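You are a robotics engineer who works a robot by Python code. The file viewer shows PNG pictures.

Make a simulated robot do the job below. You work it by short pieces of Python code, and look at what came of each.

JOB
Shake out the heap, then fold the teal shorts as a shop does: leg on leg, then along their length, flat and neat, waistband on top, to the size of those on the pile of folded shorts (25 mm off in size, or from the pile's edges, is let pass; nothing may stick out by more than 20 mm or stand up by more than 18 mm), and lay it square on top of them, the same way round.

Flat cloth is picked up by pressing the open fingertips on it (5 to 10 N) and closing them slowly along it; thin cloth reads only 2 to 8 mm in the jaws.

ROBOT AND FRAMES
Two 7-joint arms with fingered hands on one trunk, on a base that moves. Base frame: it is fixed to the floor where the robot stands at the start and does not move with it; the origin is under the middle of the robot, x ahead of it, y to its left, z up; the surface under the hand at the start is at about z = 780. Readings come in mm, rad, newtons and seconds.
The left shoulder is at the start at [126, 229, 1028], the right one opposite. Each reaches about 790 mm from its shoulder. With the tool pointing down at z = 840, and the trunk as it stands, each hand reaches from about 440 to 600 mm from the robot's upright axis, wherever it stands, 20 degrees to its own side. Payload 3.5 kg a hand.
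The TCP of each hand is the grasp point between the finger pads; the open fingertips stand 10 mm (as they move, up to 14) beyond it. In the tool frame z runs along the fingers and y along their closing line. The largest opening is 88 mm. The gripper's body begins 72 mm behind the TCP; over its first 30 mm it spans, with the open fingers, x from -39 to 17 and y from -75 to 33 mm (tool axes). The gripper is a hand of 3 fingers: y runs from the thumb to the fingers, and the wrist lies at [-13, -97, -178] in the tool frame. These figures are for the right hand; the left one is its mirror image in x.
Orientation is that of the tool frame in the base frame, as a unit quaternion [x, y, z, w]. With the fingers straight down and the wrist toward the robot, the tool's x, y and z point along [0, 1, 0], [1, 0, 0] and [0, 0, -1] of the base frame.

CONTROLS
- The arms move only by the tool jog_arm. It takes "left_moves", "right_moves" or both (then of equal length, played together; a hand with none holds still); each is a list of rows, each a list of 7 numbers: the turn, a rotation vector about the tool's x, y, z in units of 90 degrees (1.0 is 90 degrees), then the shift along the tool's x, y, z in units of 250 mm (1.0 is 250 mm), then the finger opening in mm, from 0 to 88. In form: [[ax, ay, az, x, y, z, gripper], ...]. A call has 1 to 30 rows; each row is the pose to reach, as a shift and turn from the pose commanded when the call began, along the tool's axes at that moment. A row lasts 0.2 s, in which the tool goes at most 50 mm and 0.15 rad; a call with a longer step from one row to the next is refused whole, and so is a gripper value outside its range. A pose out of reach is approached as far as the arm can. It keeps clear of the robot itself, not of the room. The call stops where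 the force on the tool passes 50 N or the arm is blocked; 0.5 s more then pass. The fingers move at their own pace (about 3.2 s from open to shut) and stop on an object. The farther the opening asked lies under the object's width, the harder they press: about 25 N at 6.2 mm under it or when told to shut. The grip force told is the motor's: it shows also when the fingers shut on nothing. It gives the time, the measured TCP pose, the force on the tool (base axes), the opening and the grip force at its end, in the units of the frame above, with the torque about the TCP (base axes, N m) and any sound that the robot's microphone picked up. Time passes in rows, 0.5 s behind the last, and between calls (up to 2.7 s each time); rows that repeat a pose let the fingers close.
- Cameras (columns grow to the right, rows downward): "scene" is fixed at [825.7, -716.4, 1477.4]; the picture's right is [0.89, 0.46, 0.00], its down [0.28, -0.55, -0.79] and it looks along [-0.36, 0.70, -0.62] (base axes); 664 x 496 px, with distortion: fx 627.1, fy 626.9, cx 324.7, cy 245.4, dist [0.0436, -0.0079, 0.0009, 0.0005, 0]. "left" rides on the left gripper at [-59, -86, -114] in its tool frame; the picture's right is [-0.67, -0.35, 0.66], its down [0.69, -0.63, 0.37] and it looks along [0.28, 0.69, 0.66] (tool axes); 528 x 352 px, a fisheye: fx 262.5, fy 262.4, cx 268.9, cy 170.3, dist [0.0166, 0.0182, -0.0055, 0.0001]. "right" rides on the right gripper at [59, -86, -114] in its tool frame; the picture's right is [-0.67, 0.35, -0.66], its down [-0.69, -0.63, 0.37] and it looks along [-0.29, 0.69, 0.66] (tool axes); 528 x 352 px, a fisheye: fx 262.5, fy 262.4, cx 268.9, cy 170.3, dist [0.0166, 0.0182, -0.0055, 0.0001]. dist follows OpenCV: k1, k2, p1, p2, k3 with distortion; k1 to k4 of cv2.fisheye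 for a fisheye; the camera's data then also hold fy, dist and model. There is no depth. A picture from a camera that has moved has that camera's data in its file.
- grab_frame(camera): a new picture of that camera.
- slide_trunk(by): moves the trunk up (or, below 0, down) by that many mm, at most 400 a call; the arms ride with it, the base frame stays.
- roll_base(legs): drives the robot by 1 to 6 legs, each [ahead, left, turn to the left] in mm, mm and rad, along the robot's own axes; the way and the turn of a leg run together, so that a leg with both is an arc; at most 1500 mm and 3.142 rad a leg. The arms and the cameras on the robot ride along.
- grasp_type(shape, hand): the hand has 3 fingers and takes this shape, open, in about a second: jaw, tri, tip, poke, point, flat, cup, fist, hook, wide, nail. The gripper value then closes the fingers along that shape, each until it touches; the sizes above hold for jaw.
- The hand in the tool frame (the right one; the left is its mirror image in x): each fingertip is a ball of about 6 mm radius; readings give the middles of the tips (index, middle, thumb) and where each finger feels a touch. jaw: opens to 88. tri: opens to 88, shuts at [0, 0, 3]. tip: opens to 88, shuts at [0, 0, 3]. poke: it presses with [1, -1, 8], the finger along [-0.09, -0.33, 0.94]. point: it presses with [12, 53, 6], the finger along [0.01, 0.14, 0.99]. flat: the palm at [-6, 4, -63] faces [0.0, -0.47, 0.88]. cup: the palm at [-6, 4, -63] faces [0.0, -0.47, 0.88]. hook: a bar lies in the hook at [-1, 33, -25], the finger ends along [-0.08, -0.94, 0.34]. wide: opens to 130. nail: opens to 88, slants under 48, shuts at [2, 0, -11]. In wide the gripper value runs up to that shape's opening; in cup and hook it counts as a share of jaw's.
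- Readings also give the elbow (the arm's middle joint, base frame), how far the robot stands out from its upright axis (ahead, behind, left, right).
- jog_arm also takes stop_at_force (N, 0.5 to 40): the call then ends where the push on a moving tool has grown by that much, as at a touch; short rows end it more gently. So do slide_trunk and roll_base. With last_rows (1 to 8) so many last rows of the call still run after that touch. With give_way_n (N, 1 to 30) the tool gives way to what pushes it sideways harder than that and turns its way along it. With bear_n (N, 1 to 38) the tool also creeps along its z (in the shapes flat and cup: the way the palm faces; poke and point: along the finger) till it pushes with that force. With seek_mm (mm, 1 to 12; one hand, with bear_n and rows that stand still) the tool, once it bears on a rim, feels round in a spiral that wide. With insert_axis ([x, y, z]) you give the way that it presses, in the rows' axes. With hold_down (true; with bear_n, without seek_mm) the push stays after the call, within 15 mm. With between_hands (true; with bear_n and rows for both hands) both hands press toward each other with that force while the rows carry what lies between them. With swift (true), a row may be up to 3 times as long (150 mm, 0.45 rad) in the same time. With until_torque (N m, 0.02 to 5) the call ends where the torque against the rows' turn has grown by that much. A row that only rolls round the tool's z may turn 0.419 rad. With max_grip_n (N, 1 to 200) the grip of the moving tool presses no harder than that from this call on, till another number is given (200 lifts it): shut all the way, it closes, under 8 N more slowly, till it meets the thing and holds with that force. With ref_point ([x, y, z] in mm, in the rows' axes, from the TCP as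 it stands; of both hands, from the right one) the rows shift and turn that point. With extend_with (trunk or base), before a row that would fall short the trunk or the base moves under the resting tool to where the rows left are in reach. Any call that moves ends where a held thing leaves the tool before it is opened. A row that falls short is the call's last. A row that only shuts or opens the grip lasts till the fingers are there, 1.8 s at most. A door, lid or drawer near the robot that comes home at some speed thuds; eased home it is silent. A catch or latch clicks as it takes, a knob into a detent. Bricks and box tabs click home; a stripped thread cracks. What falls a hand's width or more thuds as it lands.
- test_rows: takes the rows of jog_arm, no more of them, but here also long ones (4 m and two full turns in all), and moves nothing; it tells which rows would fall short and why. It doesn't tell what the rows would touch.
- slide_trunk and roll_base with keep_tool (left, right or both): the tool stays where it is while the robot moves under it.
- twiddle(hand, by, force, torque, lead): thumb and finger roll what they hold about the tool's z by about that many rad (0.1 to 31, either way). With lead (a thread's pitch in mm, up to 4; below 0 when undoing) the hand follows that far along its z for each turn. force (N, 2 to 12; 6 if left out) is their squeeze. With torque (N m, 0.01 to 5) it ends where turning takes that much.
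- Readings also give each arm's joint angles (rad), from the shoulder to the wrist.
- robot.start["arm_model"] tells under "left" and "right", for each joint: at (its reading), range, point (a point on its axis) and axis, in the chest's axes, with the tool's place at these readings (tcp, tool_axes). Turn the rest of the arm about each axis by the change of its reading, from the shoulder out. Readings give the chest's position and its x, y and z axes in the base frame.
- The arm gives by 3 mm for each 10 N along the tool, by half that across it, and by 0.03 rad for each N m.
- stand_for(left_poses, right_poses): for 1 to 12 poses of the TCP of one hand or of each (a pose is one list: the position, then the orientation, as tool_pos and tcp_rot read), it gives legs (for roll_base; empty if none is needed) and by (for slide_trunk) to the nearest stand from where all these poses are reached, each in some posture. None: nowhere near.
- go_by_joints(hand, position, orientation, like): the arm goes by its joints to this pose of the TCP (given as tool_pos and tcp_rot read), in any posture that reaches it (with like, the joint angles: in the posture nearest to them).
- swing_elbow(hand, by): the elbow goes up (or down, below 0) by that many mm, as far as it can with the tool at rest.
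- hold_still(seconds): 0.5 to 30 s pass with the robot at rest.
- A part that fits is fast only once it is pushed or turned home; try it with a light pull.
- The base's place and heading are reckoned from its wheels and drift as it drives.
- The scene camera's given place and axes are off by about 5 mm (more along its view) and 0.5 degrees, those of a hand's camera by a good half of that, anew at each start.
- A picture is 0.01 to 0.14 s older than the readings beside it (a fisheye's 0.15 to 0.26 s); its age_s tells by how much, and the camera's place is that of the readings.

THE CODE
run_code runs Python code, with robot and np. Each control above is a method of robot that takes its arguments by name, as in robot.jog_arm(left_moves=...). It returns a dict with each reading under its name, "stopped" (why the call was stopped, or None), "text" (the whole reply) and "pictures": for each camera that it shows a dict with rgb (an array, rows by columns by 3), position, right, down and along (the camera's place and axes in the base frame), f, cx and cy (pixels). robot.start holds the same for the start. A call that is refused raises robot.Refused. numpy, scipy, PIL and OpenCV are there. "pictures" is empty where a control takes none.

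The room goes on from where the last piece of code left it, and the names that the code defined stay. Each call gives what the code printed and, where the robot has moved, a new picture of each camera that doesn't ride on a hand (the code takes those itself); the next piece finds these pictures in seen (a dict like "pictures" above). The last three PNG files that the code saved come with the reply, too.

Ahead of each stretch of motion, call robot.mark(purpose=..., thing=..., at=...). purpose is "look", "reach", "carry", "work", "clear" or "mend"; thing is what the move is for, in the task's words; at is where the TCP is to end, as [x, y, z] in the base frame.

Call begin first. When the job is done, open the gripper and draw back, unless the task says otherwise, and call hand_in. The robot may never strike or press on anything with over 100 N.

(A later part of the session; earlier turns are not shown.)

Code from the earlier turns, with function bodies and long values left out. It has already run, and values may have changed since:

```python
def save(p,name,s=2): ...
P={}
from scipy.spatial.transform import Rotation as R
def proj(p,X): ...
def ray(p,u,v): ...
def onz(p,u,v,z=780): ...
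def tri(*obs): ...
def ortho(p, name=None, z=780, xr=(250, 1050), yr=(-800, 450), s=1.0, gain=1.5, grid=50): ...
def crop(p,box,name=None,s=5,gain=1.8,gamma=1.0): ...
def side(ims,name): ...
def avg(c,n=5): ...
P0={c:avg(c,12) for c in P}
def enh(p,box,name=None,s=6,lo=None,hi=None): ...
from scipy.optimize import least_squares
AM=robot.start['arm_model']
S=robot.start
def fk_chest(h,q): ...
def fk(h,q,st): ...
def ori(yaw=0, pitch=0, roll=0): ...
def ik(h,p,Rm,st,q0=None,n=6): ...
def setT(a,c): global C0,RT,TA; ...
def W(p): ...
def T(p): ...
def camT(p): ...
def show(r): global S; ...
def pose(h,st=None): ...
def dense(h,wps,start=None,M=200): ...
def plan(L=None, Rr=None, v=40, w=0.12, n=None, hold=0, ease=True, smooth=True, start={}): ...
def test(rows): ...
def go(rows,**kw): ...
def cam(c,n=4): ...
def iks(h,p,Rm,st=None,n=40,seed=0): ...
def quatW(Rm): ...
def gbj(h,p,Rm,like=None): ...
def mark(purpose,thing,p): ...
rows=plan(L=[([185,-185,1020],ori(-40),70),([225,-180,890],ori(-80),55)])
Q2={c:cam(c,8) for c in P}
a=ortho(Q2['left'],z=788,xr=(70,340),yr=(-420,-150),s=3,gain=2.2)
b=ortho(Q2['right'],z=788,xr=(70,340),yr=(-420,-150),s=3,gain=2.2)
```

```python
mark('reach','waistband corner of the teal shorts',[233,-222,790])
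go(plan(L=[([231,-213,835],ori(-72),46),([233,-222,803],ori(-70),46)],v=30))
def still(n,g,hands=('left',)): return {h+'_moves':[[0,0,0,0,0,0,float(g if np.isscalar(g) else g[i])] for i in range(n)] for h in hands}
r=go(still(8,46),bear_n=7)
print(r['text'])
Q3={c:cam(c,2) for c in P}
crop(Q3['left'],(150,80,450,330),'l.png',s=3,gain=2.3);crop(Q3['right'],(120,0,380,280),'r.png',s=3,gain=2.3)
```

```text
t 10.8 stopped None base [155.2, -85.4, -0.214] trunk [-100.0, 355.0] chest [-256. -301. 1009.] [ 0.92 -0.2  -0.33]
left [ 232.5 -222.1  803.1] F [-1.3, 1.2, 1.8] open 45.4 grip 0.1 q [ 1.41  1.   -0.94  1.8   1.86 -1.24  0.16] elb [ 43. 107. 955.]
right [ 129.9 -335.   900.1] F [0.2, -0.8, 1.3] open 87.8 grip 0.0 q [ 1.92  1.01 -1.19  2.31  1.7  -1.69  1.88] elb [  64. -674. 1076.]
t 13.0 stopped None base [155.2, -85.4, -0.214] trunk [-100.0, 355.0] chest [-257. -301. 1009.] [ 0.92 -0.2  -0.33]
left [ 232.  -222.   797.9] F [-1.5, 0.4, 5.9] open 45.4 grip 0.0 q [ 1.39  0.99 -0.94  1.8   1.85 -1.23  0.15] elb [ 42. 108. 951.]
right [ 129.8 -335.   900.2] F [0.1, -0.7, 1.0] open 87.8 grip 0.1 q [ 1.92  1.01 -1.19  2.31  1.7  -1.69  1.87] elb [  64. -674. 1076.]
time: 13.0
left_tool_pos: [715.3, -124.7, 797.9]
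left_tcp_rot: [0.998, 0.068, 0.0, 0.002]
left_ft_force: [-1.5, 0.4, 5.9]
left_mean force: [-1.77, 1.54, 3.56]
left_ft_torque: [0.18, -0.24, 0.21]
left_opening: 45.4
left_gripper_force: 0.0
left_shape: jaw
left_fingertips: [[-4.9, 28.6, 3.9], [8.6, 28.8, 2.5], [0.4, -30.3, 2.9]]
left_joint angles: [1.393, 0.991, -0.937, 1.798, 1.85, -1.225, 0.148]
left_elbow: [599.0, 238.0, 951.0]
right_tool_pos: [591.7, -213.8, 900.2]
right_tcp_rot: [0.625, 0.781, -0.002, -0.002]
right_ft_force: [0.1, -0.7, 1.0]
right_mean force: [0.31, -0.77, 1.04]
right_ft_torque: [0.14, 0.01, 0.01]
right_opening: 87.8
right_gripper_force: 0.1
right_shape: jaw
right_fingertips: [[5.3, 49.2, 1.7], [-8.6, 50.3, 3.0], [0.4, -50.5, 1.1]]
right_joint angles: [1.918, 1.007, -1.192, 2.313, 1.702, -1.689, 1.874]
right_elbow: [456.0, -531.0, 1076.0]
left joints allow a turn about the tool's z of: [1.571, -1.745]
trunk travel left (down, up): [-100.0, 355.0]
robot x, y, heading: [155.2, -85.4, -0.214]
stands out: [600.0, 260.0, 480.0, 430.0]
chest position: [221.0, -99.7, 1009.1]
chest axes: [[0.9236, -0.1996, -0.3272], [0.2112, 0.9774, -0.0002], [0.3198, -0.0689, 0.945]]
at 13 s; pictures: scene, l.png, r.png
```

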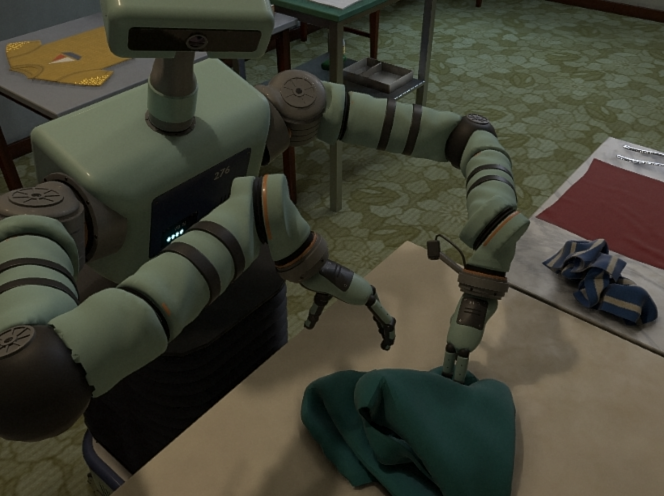

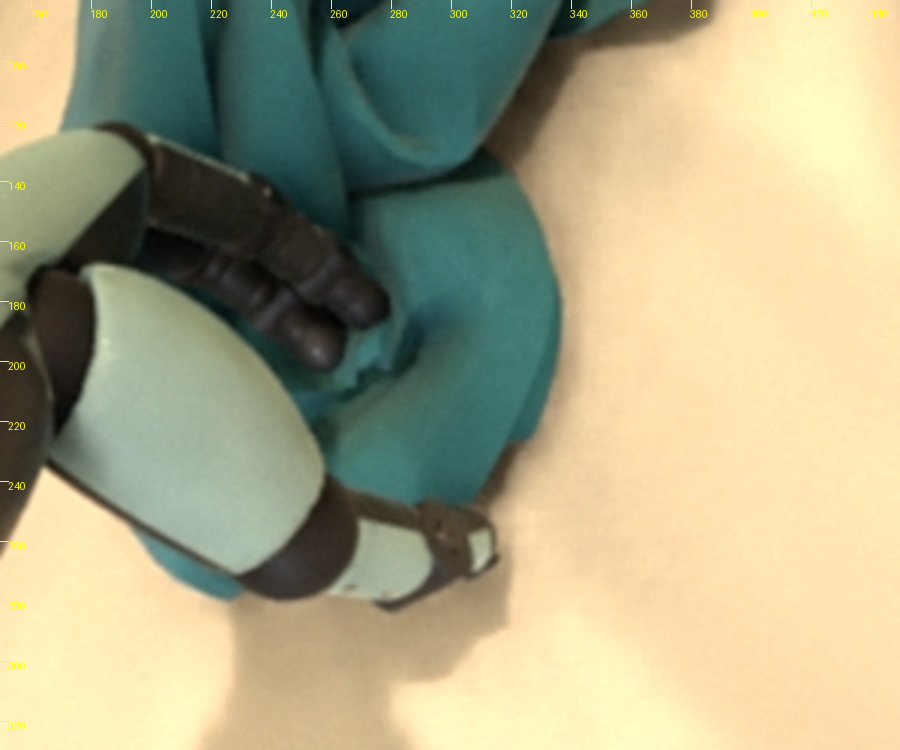

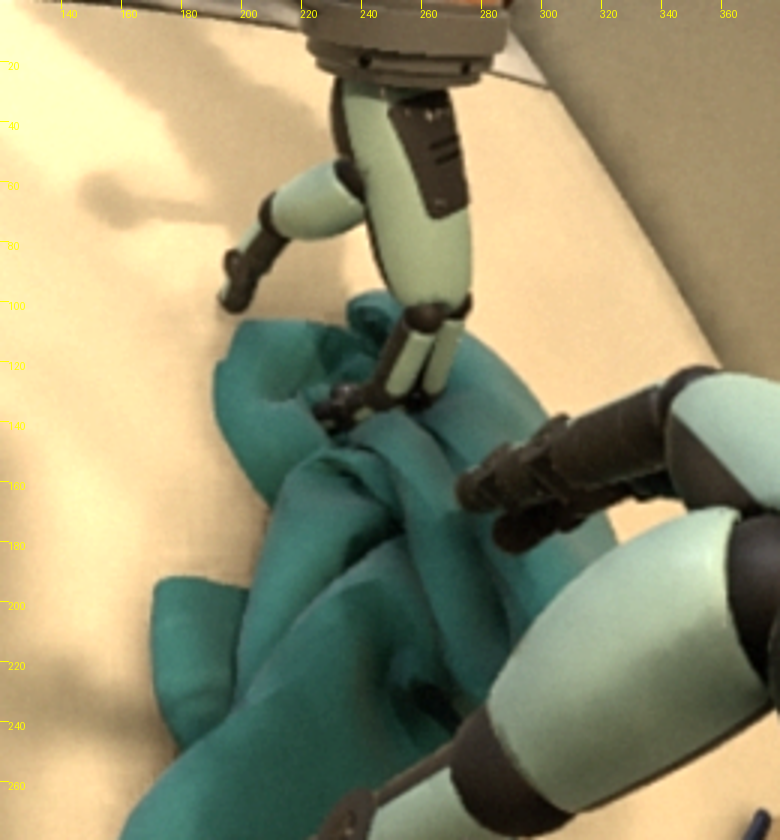

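```python
mark('reach','waistband corner of the teal shorts',[233,-222,792])
rows=[[-a/90,0,0,0,0,0,46] for a in (2,5,8,10,10,10,10,10)]
r=go({'left_moves':rows},bear_n=8,ref_point=[0,29,9])
Q3={c:cam(c,2) for c in ('left','right')}
crop(Q3['left'],(150,80,450,330),'l.png',s=3,gain=2.3);crop(Q3['right'],(150,40,300,190),'r.png',s=5,gain=2.3)
print([l for l in r['text'].split('\n') if 'touch' in l or 'fingertips' in l])
```

```text
t 15.1 stopped None base [155.3, -85.4, -0.214] trunk [-100.0, 355.0] chest [-257. -301. 1009.] [ 0.92 -0.2  -0.33]
left [ 231.  -220.5  794.9] F [0.0, 0.8, 8.0] open 45.7 grip 0.0 q [ 1.25  1.03 -0.84  1.84  1.82 -1.05  0.  ] elb [ 20. 127. 927.]
right [ 129.7 -335.   900.3] F [-0.3, 0.0, 0.8] open 87.8 grip 0.0 q [ 1.92  1.01 -1.19  2.31  1.7  -1.69  1.87] elb [  64. -674. 1076.]
['left_fingertips: [[-4.9, 28.6, 3.9], [8.4, 29.2, 4.8], [-0.6, -28.3, 2.0]]', 'left_touch: [-, -, [-3.2, -32.9, 8.9]]', 'right_fingertips: [[5.3, 49.2, 1.7], [-8.6, 50.3, 3.0], [0.4, -50.5, 1.1]]']
at 15 s; pictures: scene, l.png, r.png
```

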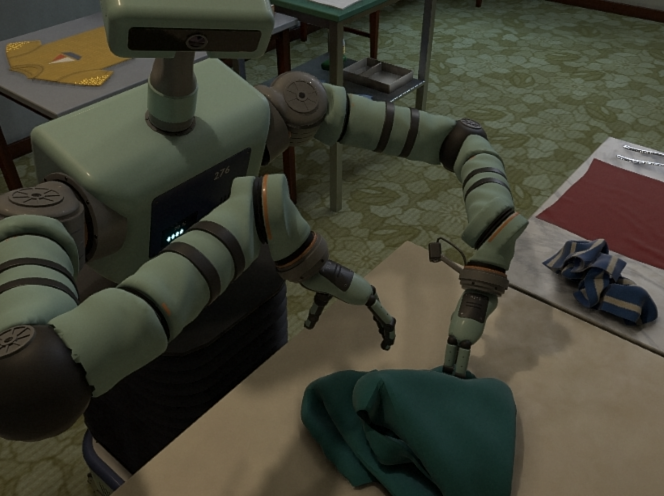

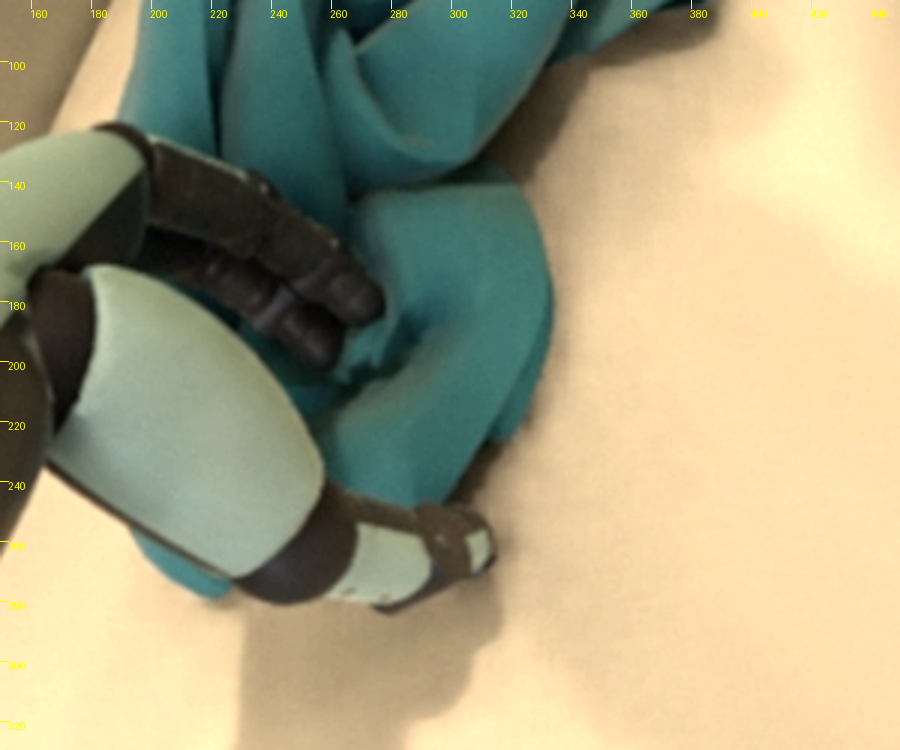

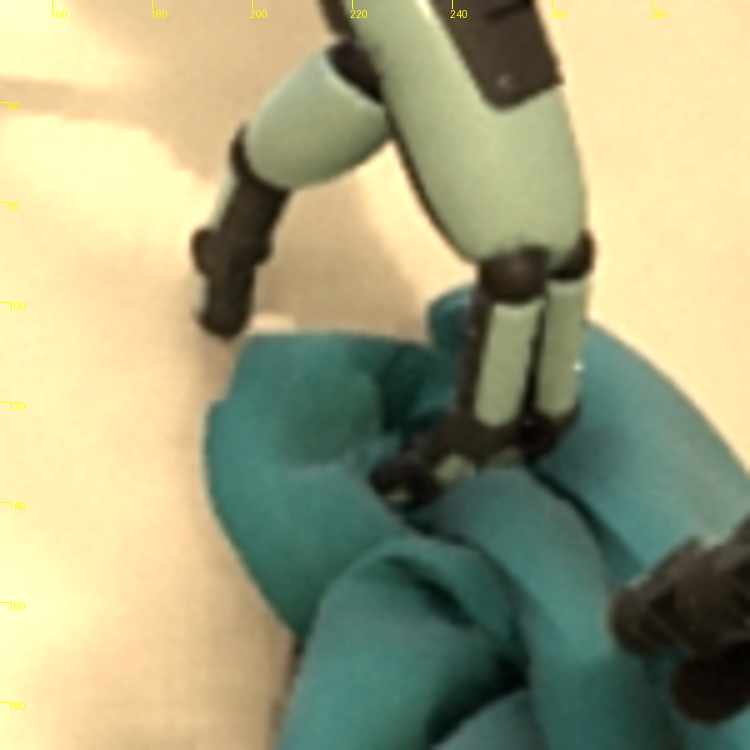

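```python
gs=list(np.linspace(42,0,11))+[0,0,0]
r=go(still(len(gs),gs),bear_n=6)
Q3={c:cam(c,2) for c in ('left','right')}
crop(Q3['left'],(150,80,450,330),'l.png',s=3,gain=2.3);crop(Q3['right'],(150,40,300,190),'r.png',s=5,gain=2.3)
def tl(r): print([l for l in r['text'].split('\n') if 'touch' in l or 'fingertips' in l or 'sound' in l])
tl(r)
```

```text
t 20.2 stopped None base [155.3, -85.4, -0.214] trunk [-100.0, 355.0] chest [-257. -302. 1009.] [ 0.92 -0.2  -0.33]
left [ 231.8 -221.2  793.9] F [-1.6, -1.2, 6.5] open 10.4 grip 25.1 q [ 1.24  1.02 -0.83  1.84  1.82 -1.04 -0.  ] elb [ 20. 127. 926.]
right [ 129.9 -335.2  900.2] F [0.8, -0.6, 1.9] open 87.8 grip 0.0 q [ 1.92  1.01 -1.19  2.31  1.7  -1.69  1.87] elb [  64. -674. 1076.]
['left_fingertips: [[-5.0, 10.9, 3.1], [9.1, 12.8, 2.0], [-2.5, -2.3, 0.1]]', 'right_fingertips: [[5.3, 49.2, 1.7], [-8.6, 50.3, 3.0], [0.4, -50.5, 1.1]]']
at 20 s; pictures: scene, l.png, r.png
```

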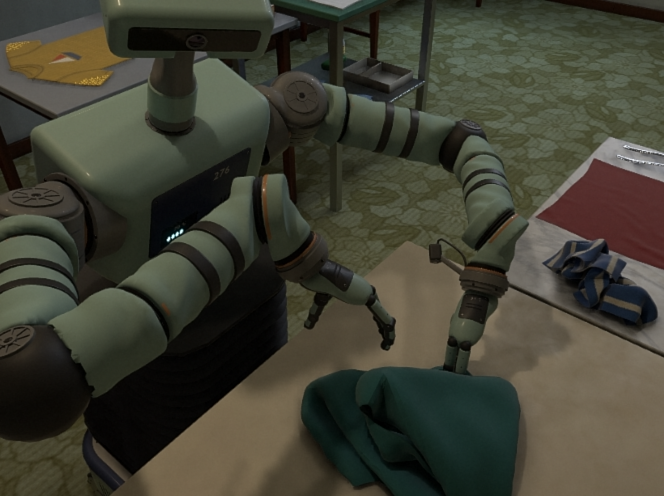

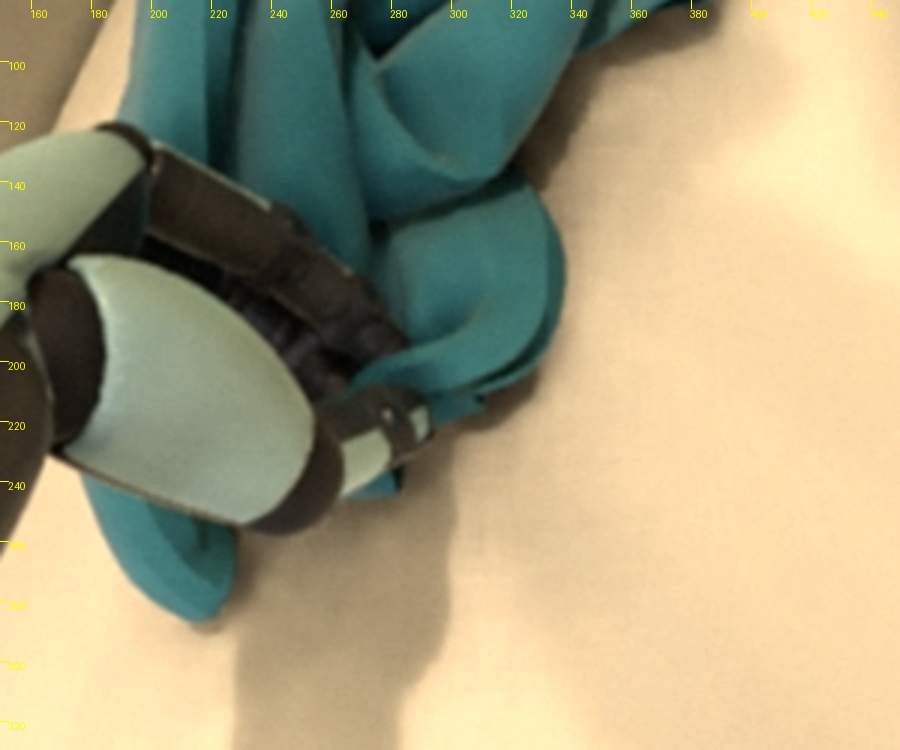

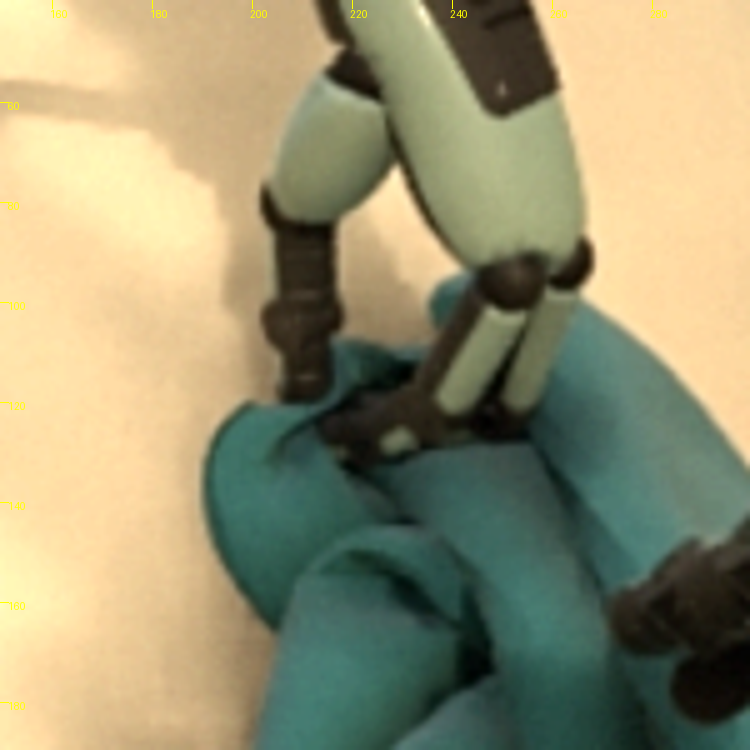

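```python
rows=plan(L=[([231,-215,860],ori(-70,12),0),([215,-205,1020],ori(-62,25),0),([200,-200,1200],ori(-55,45),0)],
          Rr=[([122,-370,915],ori(32),80),([110,-440,935],ori(45,10),70),([100,-480,950],ori(55,20),60)],v=28)
r=test(rows)
if 'short' not in r['text']:
    mark('work','teal shorts: lift the heap by its waistband corner',[200,-200,1200])
    r=go(rows); tl(r)
    Q4={c:cam(c,3) for c in P}
    crop(Q4['left'],(0,0,528,352),'l.png',s=2,gain=2);crop(Q4['right'],(0,0,528,352),'r.png',s=2,gain=2);crop(Q4['scene'],(300,0,664,496),'s.png',s=2.4,gain=2)
```

```text
17 rows: every row is in reach
left fingertips at the last pose, as now bent (base frame): [[688.0, -110.0, 1203.0], [701.0, -105.0, 1205.0], [686.0, -98.0, 1196.0]]
right fingertips at the last pose, as now bent (base frame): [[563.0, -314.0, 965.0], [574.0, -323.0, 964.0], [499.0, -381.0, 931.0]]
t 24.0 stopped None base [155.2, -85.4, -0.214] trunk [-100.0, 355.0] chest [-257. -302. 1009.] [ 0.92 -0.2  -0.33]
left [ 200.7 -201.7 1197.7] F [-1.2, -1.3, -2.4] open 8.3 grip 25.0 q [ 1.71  1.34 -0.46  1.92  1.99 -0.97  0.52] elb [  -7.  159. 1074.]
right [ 101.2 -480.6  949.6] F [1.7, -0.3, 1.1] open 61.6 grip 0.2 q [ 1.34  2.01 -0.81  2.48  2.21 -0.5  -0.02] elb [-179. -818. 1116.]
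['left_fingertips: [[-0.5, 10.6, 3.0], [9.4, 9.7, 2.1], [-0.3, -1.2, 0.4]]', 'right_fingertips: [[5.2, 36.5, 4.2], [-8.5, 35.4, 3.4], [-0.2, -35.6, 3.5]]']
at 25 s; pictures: scene, l.png, r.png, s.png
```

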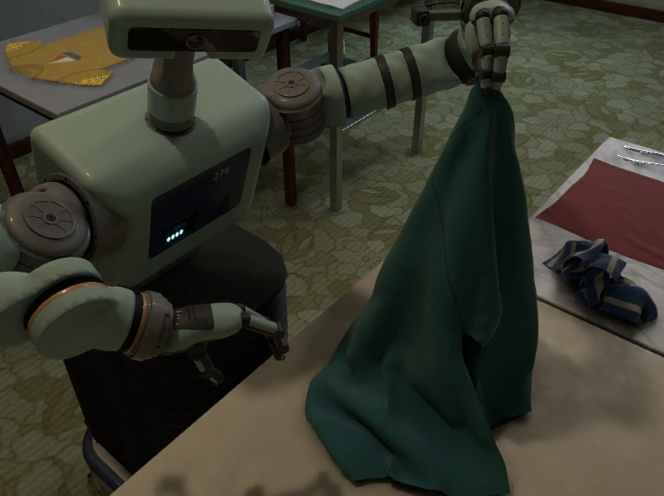

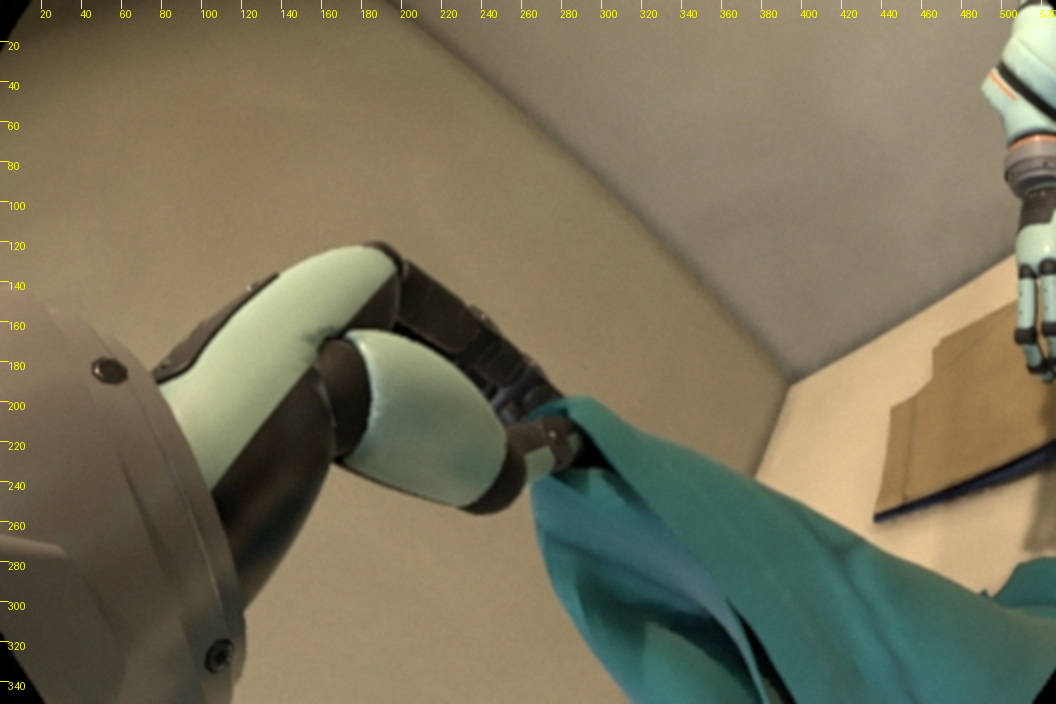

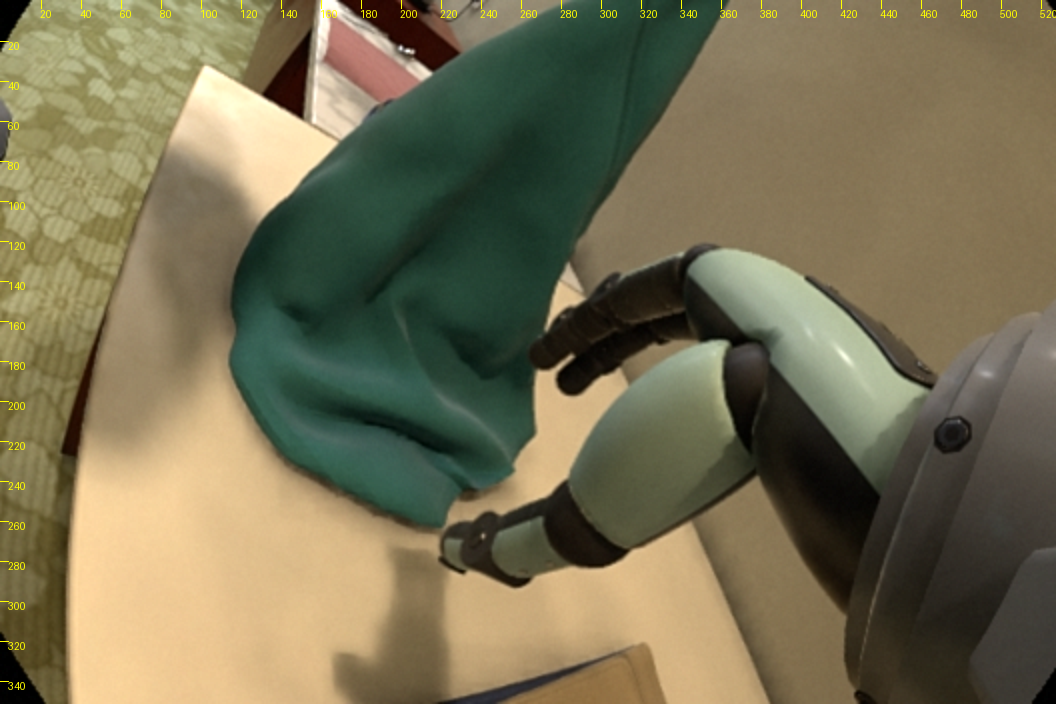

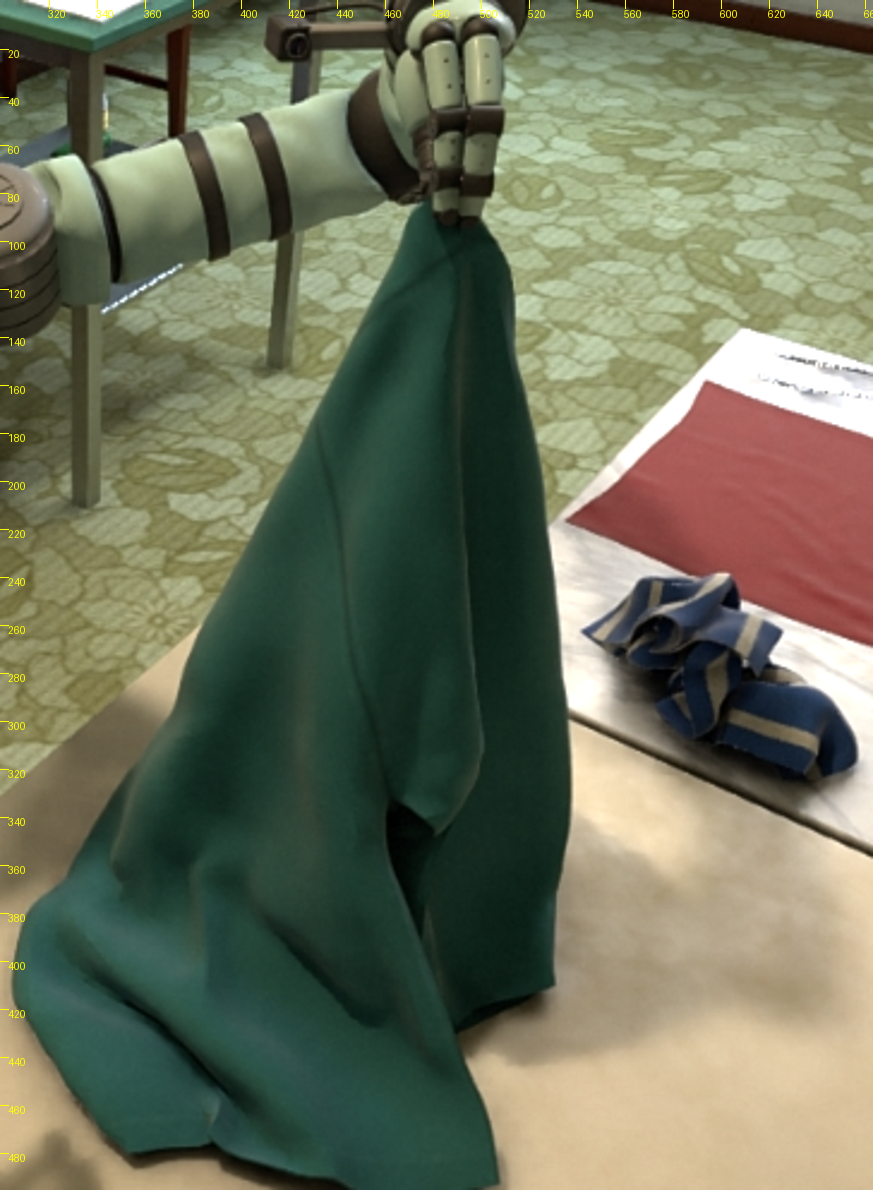

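```python
Q4={c:cam(c,10) for c in P}
side([enh(Q4['scene'],(400,160,550,440),s=4,lo=2,hi=48),enh(Q4['right'],(200,0,380,250),s=4.4,lo=2,hi=60)],'c2.png')
o=Q4['scene']['position'];d=ray(Q4['scene'],481,346)
for z in (840,860,880,900,920,940,960):
    X=o+d*(z-o[2])/d[2]; print(X.round(0),proj(Q4['right'],X).round(0),np.linalg.norm(X-pose('left')[0]).round(0))
print('left tips in scene',[proj(Q4['scene'],pose('left')[0]+pose('left')[1]@np.array(t)).round(1) for t in S['left_fingertips']])
print('right tips in scene',[proj(Q4['scene'],pose('right')[0]+pose('right')[1]@np.array(t)).round(1) for t in S['right_fingertips']])
crop(Q4['scene'],(180,300,310,400),'s.png',s=7,gain=2.5)
```

```text
[ 254. -184.  840.] [224. 118.] 362.0
[ 260. -203.  860.] [236. 119.] 343.0
[ 267. -221.  880.] [249. 121.] 325.0
[ 274. -240.  900.] [263. 122.] 309.0
[ 280. -258.  920.] [278. 124.] 294.0
[ 287. -277.  940.] [294. 126.] 282.0
[ 293. -296.  960.] [310. 128.] 272.0
left tips in scene [array([481. ,  93.7]), array([490.7,  93.5]), array([479.1,  95.4])]
right tips in scene [array([270.5, 351.2]), array([271.9, 360.3]), array([211.8, 382.9])]
at 25 s; pictures: c2.png, s.png
```

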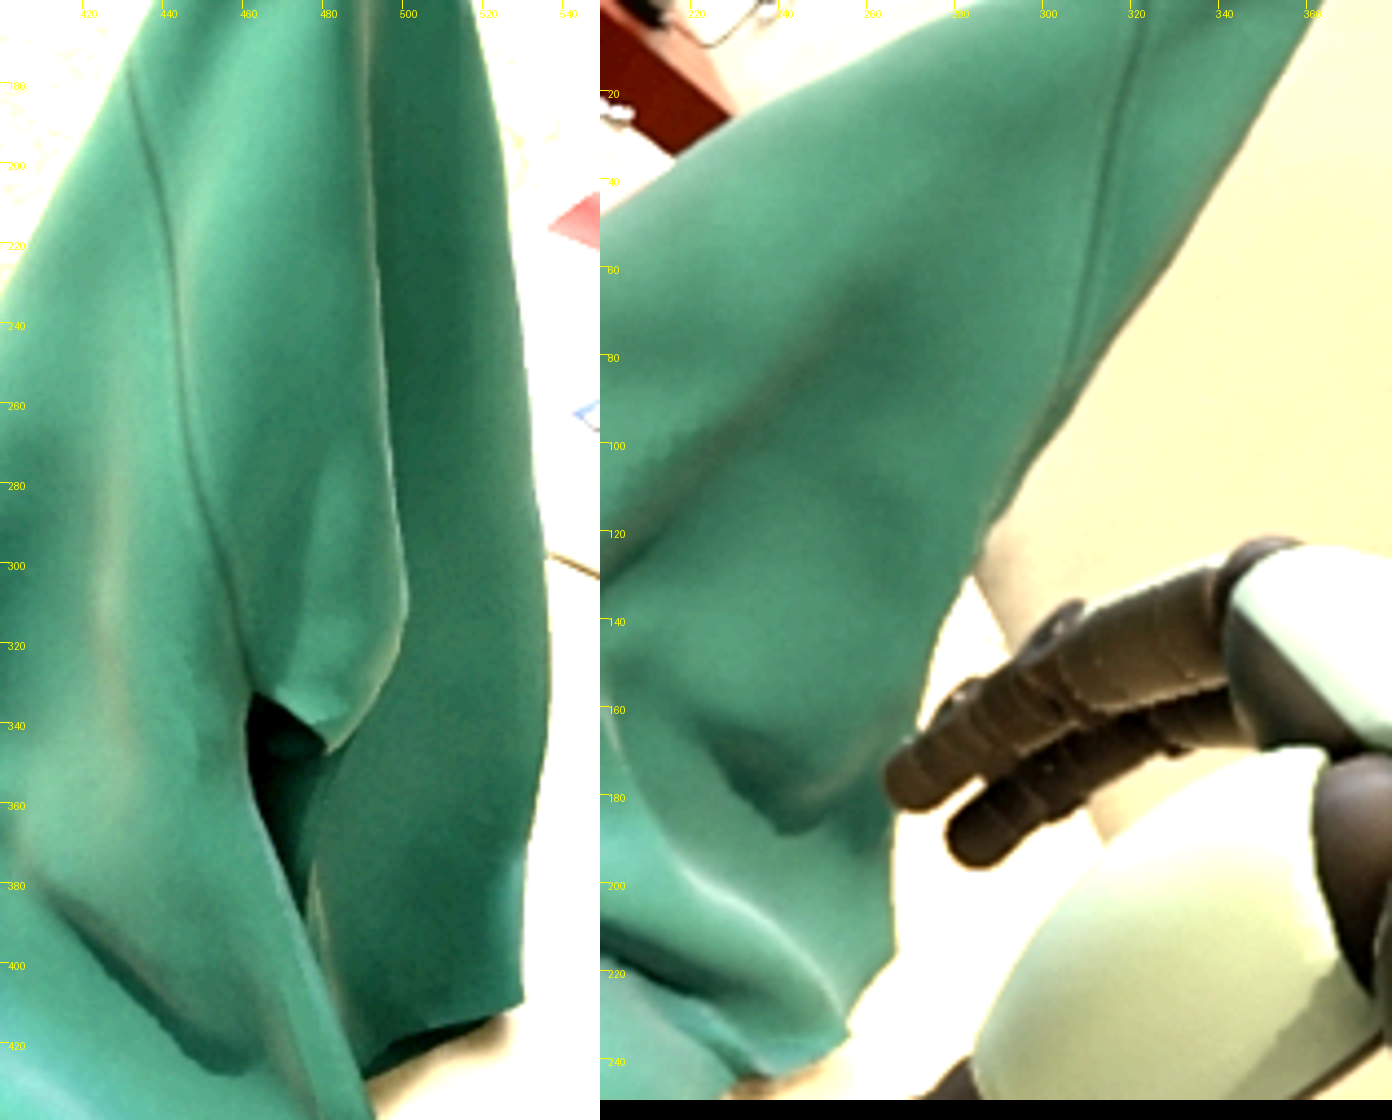

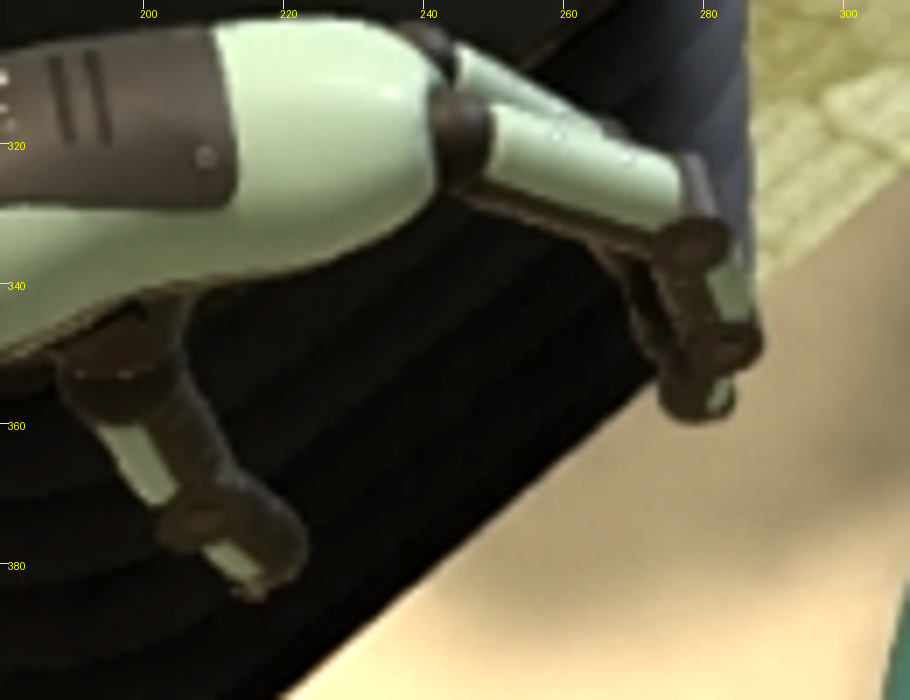

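```python
def tipT(h,i): p,Rm=pose(h); return p+Rm@np.array(S[h+'_fingertips'][i])
CAL=[(tipT('right',1),(279.3,355.3)),(tipT('right',2),(217.5,378.5)),(tipT('left',0),(484.7,89)),(tipT('left',1),(495.5,89)),(np.array([0,0,780.]),(408,241))]
SC0=dict(P0['scene'])
def scene_fix(x,p):
    q=dict(p); Rr=R.from_rotvec(x[:3]).as_matrix(); q['position']=np.array(p['position'])+x[3:]
    for k in ('right','down','along'): q[k]=Rr@np.array(p[k])
    return q
def cal():
    global XS
    f=lambda x: np.r_[np.concatenate([proj(camT(scene_fix(x,SC0)),X)-uv for X,uv in CAL]),x[:3]/0.01,x[3:]/5]
    s=least_squares(f,np.zeros(6)); XS=s.x; print(XS.round(4),s.fun.round(1))
cal()
def cam(c,n=4):
    p=avg(c,n)
    if c=='scene': p=scene_fix(XS,p)
    return camT(p)
Q4['scene']=cam('scene',10)
side([enh(Q4['scene'],(410,70,550,260),s=5,lo=2,hi=48),enh(Q4['left'],(250,180,528,352),s=4,lo=10,hi=75)],'c2.png')
```

```text
[-0.0087  0.0119  0.0126  8.0204 -0.4449 -0.1673] [-1.2  0.6  1.4 -0.2  1.   0.  -0.  -0.3 -1.6  0.  -0.9  1.2  1.3  1.6 -0.1 -0. ]
at 25 s; pictures: c2.png
```

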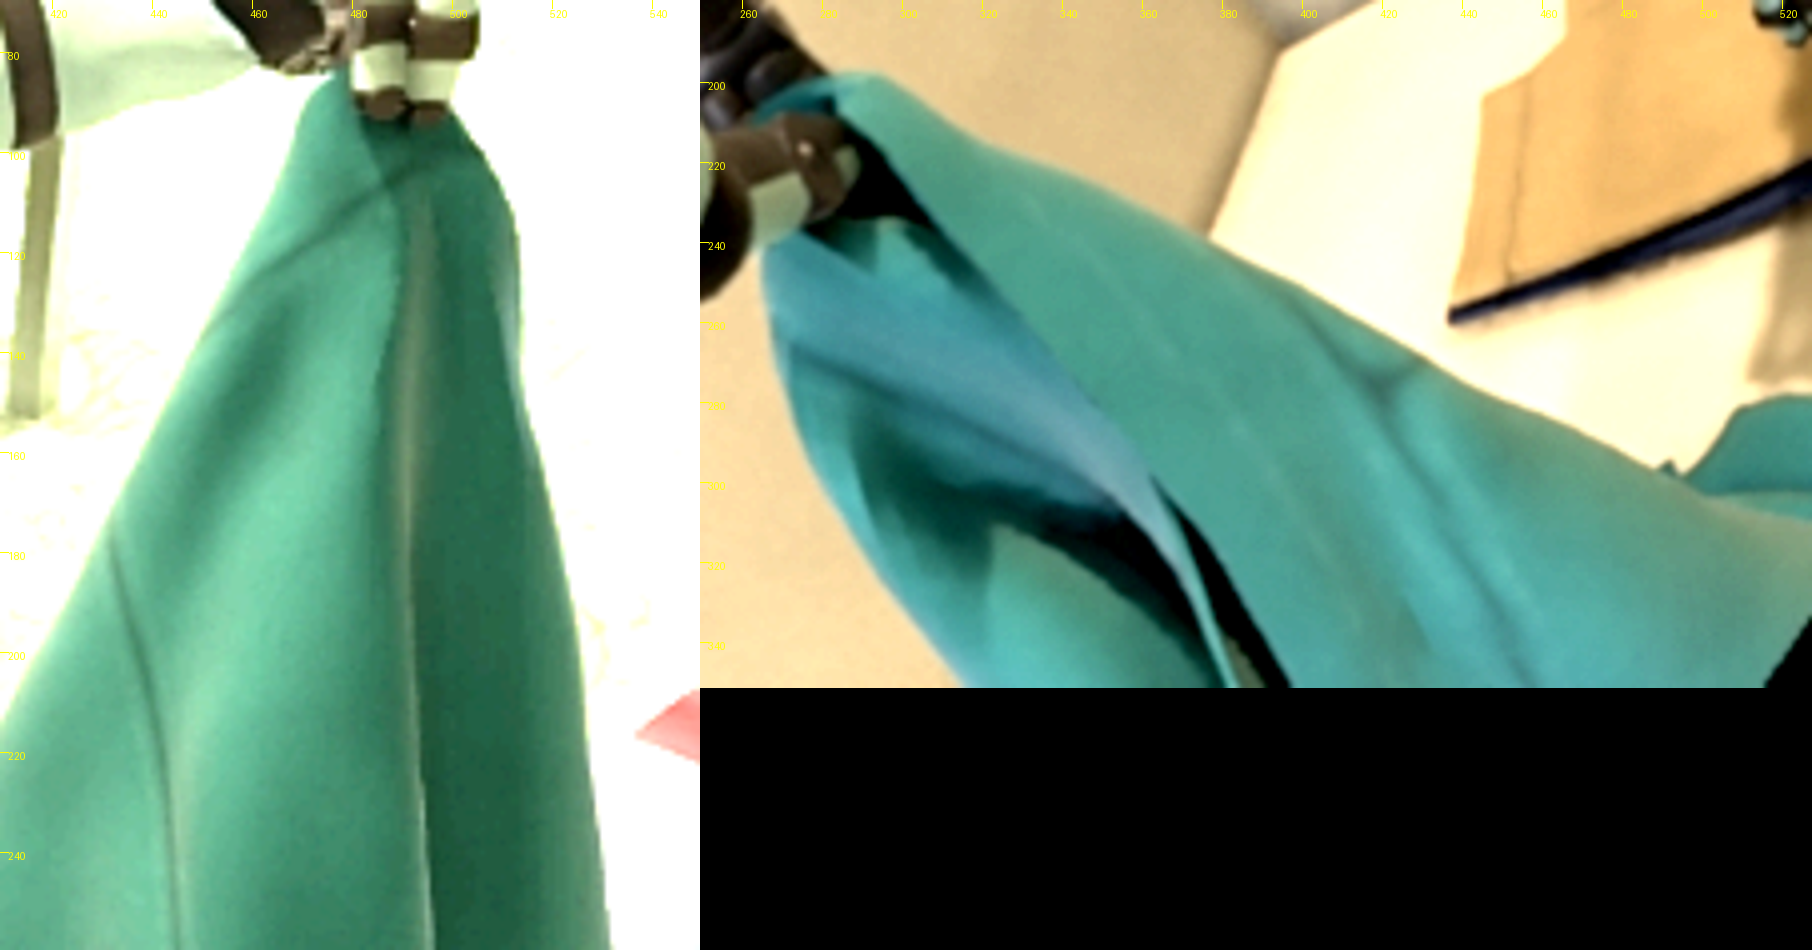

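```python
def along(p,uv,others,ds):
    o=p['position'];d=ray(p,*uv)
    for t in ds:
        X=o+d*t; print(t,X.round(0),[proj(q,X).round(0) for q in others],np.linalg.norm(X-pose('left')[0]).round(0))
print(Q4['left']['position'].round(0))
along(Q4['left'],(420,275),[Q4['scene'],Q4['right']],range(160,330,20))
along(Q4['left'],(458,350),[Q4['scene'],Q4['right']],range(200,400,25))
print(tri((Q4['scene'],441,215),(Q4['right'],316,20)))
enh(Q4['right'],(90,0,380,280),'r.png',s=4,lo=2,hi=65)
enh(Q4['scene'],(290,160,550,496),'s.png',s=3.6,lo=2,hi=55)
```

```text
[  72. -119. 1218.]
160 [ 158. -211. 1119.] [array([437., 148.]), array([325., -26.])] 90.0
180 [ 169. -222. 1107.] [array([439., 164.]), array([326., -12.])] 98.0
200 [ 180. -234. 1095.] [array([440., 181.]), array([327.,   1.])] 110.0
220 [ 191. -245. 1082.] [array([442., 197.]), array([328.,  15.])] 124.0
240 [ 201. -257. 1070.] [array([444., 215.]), array([328.,  30.])] 139.0
260 [ 212. -268. 1058.] [array([446., 232.]), array([329.,  45.])] 155.0
280 [ 223. -280. 1045.] [array([448., 249.]), array([329.,  59.])] 173.0
300 [ 234. -291. 1033.] [array([449., 267.]), array([330.,  74.])] 190.0
320 [ 245. -302. 1021.] [array([451., 285.]), array([330.,  89.])] 208.0
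200 [ 160. -194. 1055.] [array([441., 189.]), array([285.,   1.])] 148.0
225 [ 171. -204. 1035.] [array([443., 210.]), array([281.,  17.])] 166.0
250 [ 182. -213. 1014.] [array([445., 230.]), array([277.,  34.])] 185.0
275 [ 193. -222.  994.] [array([447., 250.]), array([273.,  51.])] 205.0
300 [ 205. -232.  974.] [array([449., 270.]), array([269.,  67.])] 226.0
325 [ 216. -241.  953.] [array([451., 290.]), array([265.,  84.])] 248.0
350 [ 227. -250.  933.] [array([453., 310.]), array([262., 100.])] 270.0
375 [ 238. -260.  913.] [array([455., 330.]), array([258., 116.])] 293.0
(array([ 189.3, -244.1, 1062.7]), [4.8, 4.8])
at 25 s; pictures: r.png, s.png
```

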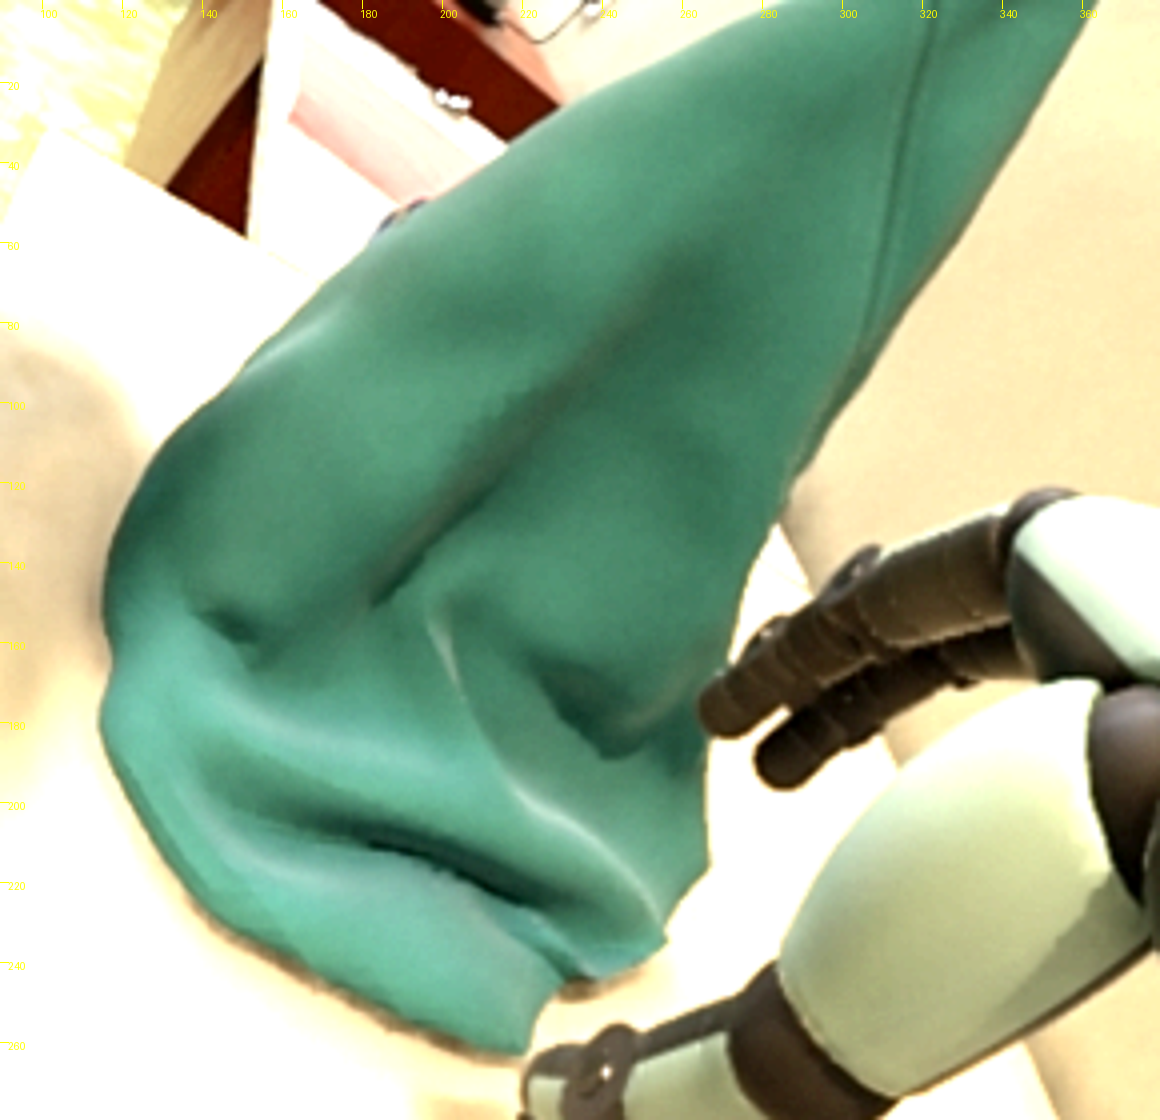

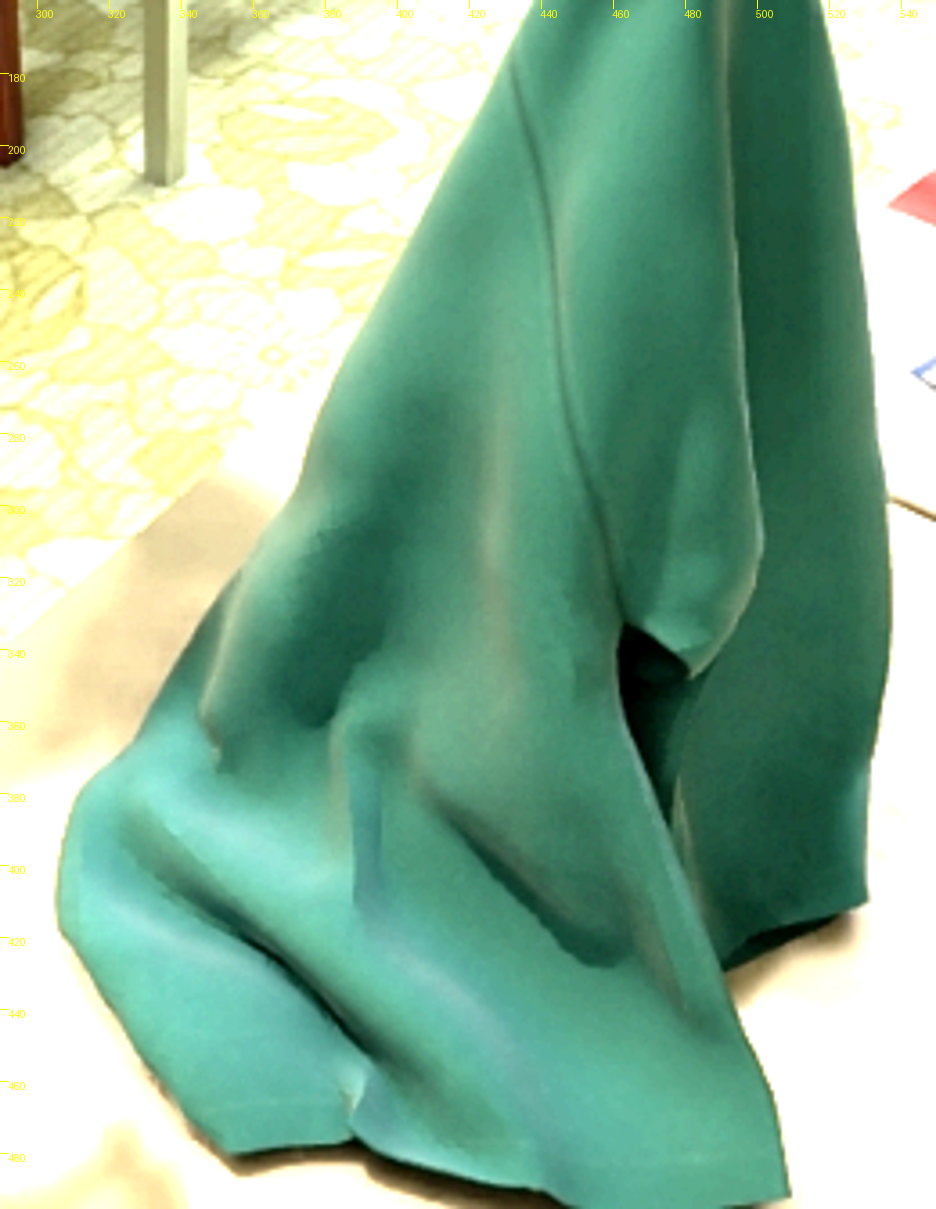

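```python
mark('work','teal shorts: lift them clear to hang from the waistband',[200,-200,1400])
r=robot.slide_trunk(by=220); show(r); tl(r)
rows=plan(L=[([190,-190,1420],ori(0,30),0)],v=28,w=0.1)
r=test(rows)
if 'short' not in r['text']:
    r=go(rows); tl(r)
Q5={c:cam(c,4) for c in P}
crop(Q5['left'],(0,0,528,352),'l.png',s=2,gain=2);crop(Q5['right'],(0,0,528,352),'r.png',s=2,gain=2);crop(Q5['scene'],(300,0,664,496),'s.png',s=2.4,gain=2.5)
```

```text
t 28.3 stopped None base [155.2, -85.4, -0.214] trunk [-320.0, 135.0] chest [-340. -302. 1246.] [ 0.98 -0.21 -0.05]
left [ 201.9 -201.8 1415.7] F [-2.3, -2.4, -2.4] open 8.3 grip 24.9 q [ 1.38  1.05 -0.49  1.66  1.96 -0.98  0.26] elb [ -52.  126. 1289.]
right [ 101.7 -481.1 1168.3] F [2.1, -0.3, 2.0] open 61.6 grip 0.1 q [ 0.91  1.51 -0.65  2.18  1.99 -0.78  0.11] elb [-175. -820. 1272.]
['left_fingertips: [[-1.4, 11.5, 2.1], [9.4, 9.7, 2.1], [-0.3, -1.2, 0.4]]', 'right_fingertips: [[5.2, 36.5, 4.2], [-8.5, 35.4, 3.4], [-0.2, -35.6, 3.5]]']
12 rows: every row is in reach
left fingertips at the last pose, as now bent (base frame): [[689.0, -88.0, 1425.0], [691.0, -78.0, 1425.0], [678.0, -84.0, 1421.0]]
t 31.4 stopped None base [155.2, -85.4, -0.214] trunk [-320.0, 135.0] chest [-341. -302. 1246.] [ 0.98 -0.21 -0.05]
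left [ 188.9 -190.4 1421.5] F [-0.6, -1.7, -1.6] open 7.9 grip 25.0 q [ 1.97  1.04 -1.03  1.81  1.64 -1.87  1.76] elb [ -61.   76. 1416.]
right [ 100.8 -481.4 1169.6] F [1.2, -2.5, 1.8] open 61.6 grip 0.1 q [ 0.91  1.51 -0.65  2.18  1.99 -0.78  0.11] elb [-175. -820. 1272.]
['left_fingertips: [[-0.9, 9.9, 1.7], [9.4, 9.7, 2.1], [1.2, -1.0, -1.4]]', 'right_fingertips: [[5.2, 36.5, 4.2], [-8.5, 35.4, 3.4], [-0.2, -35.6, 3.5]]']
at 34 s; pictures: scene, l.png, r.png, s.png
```

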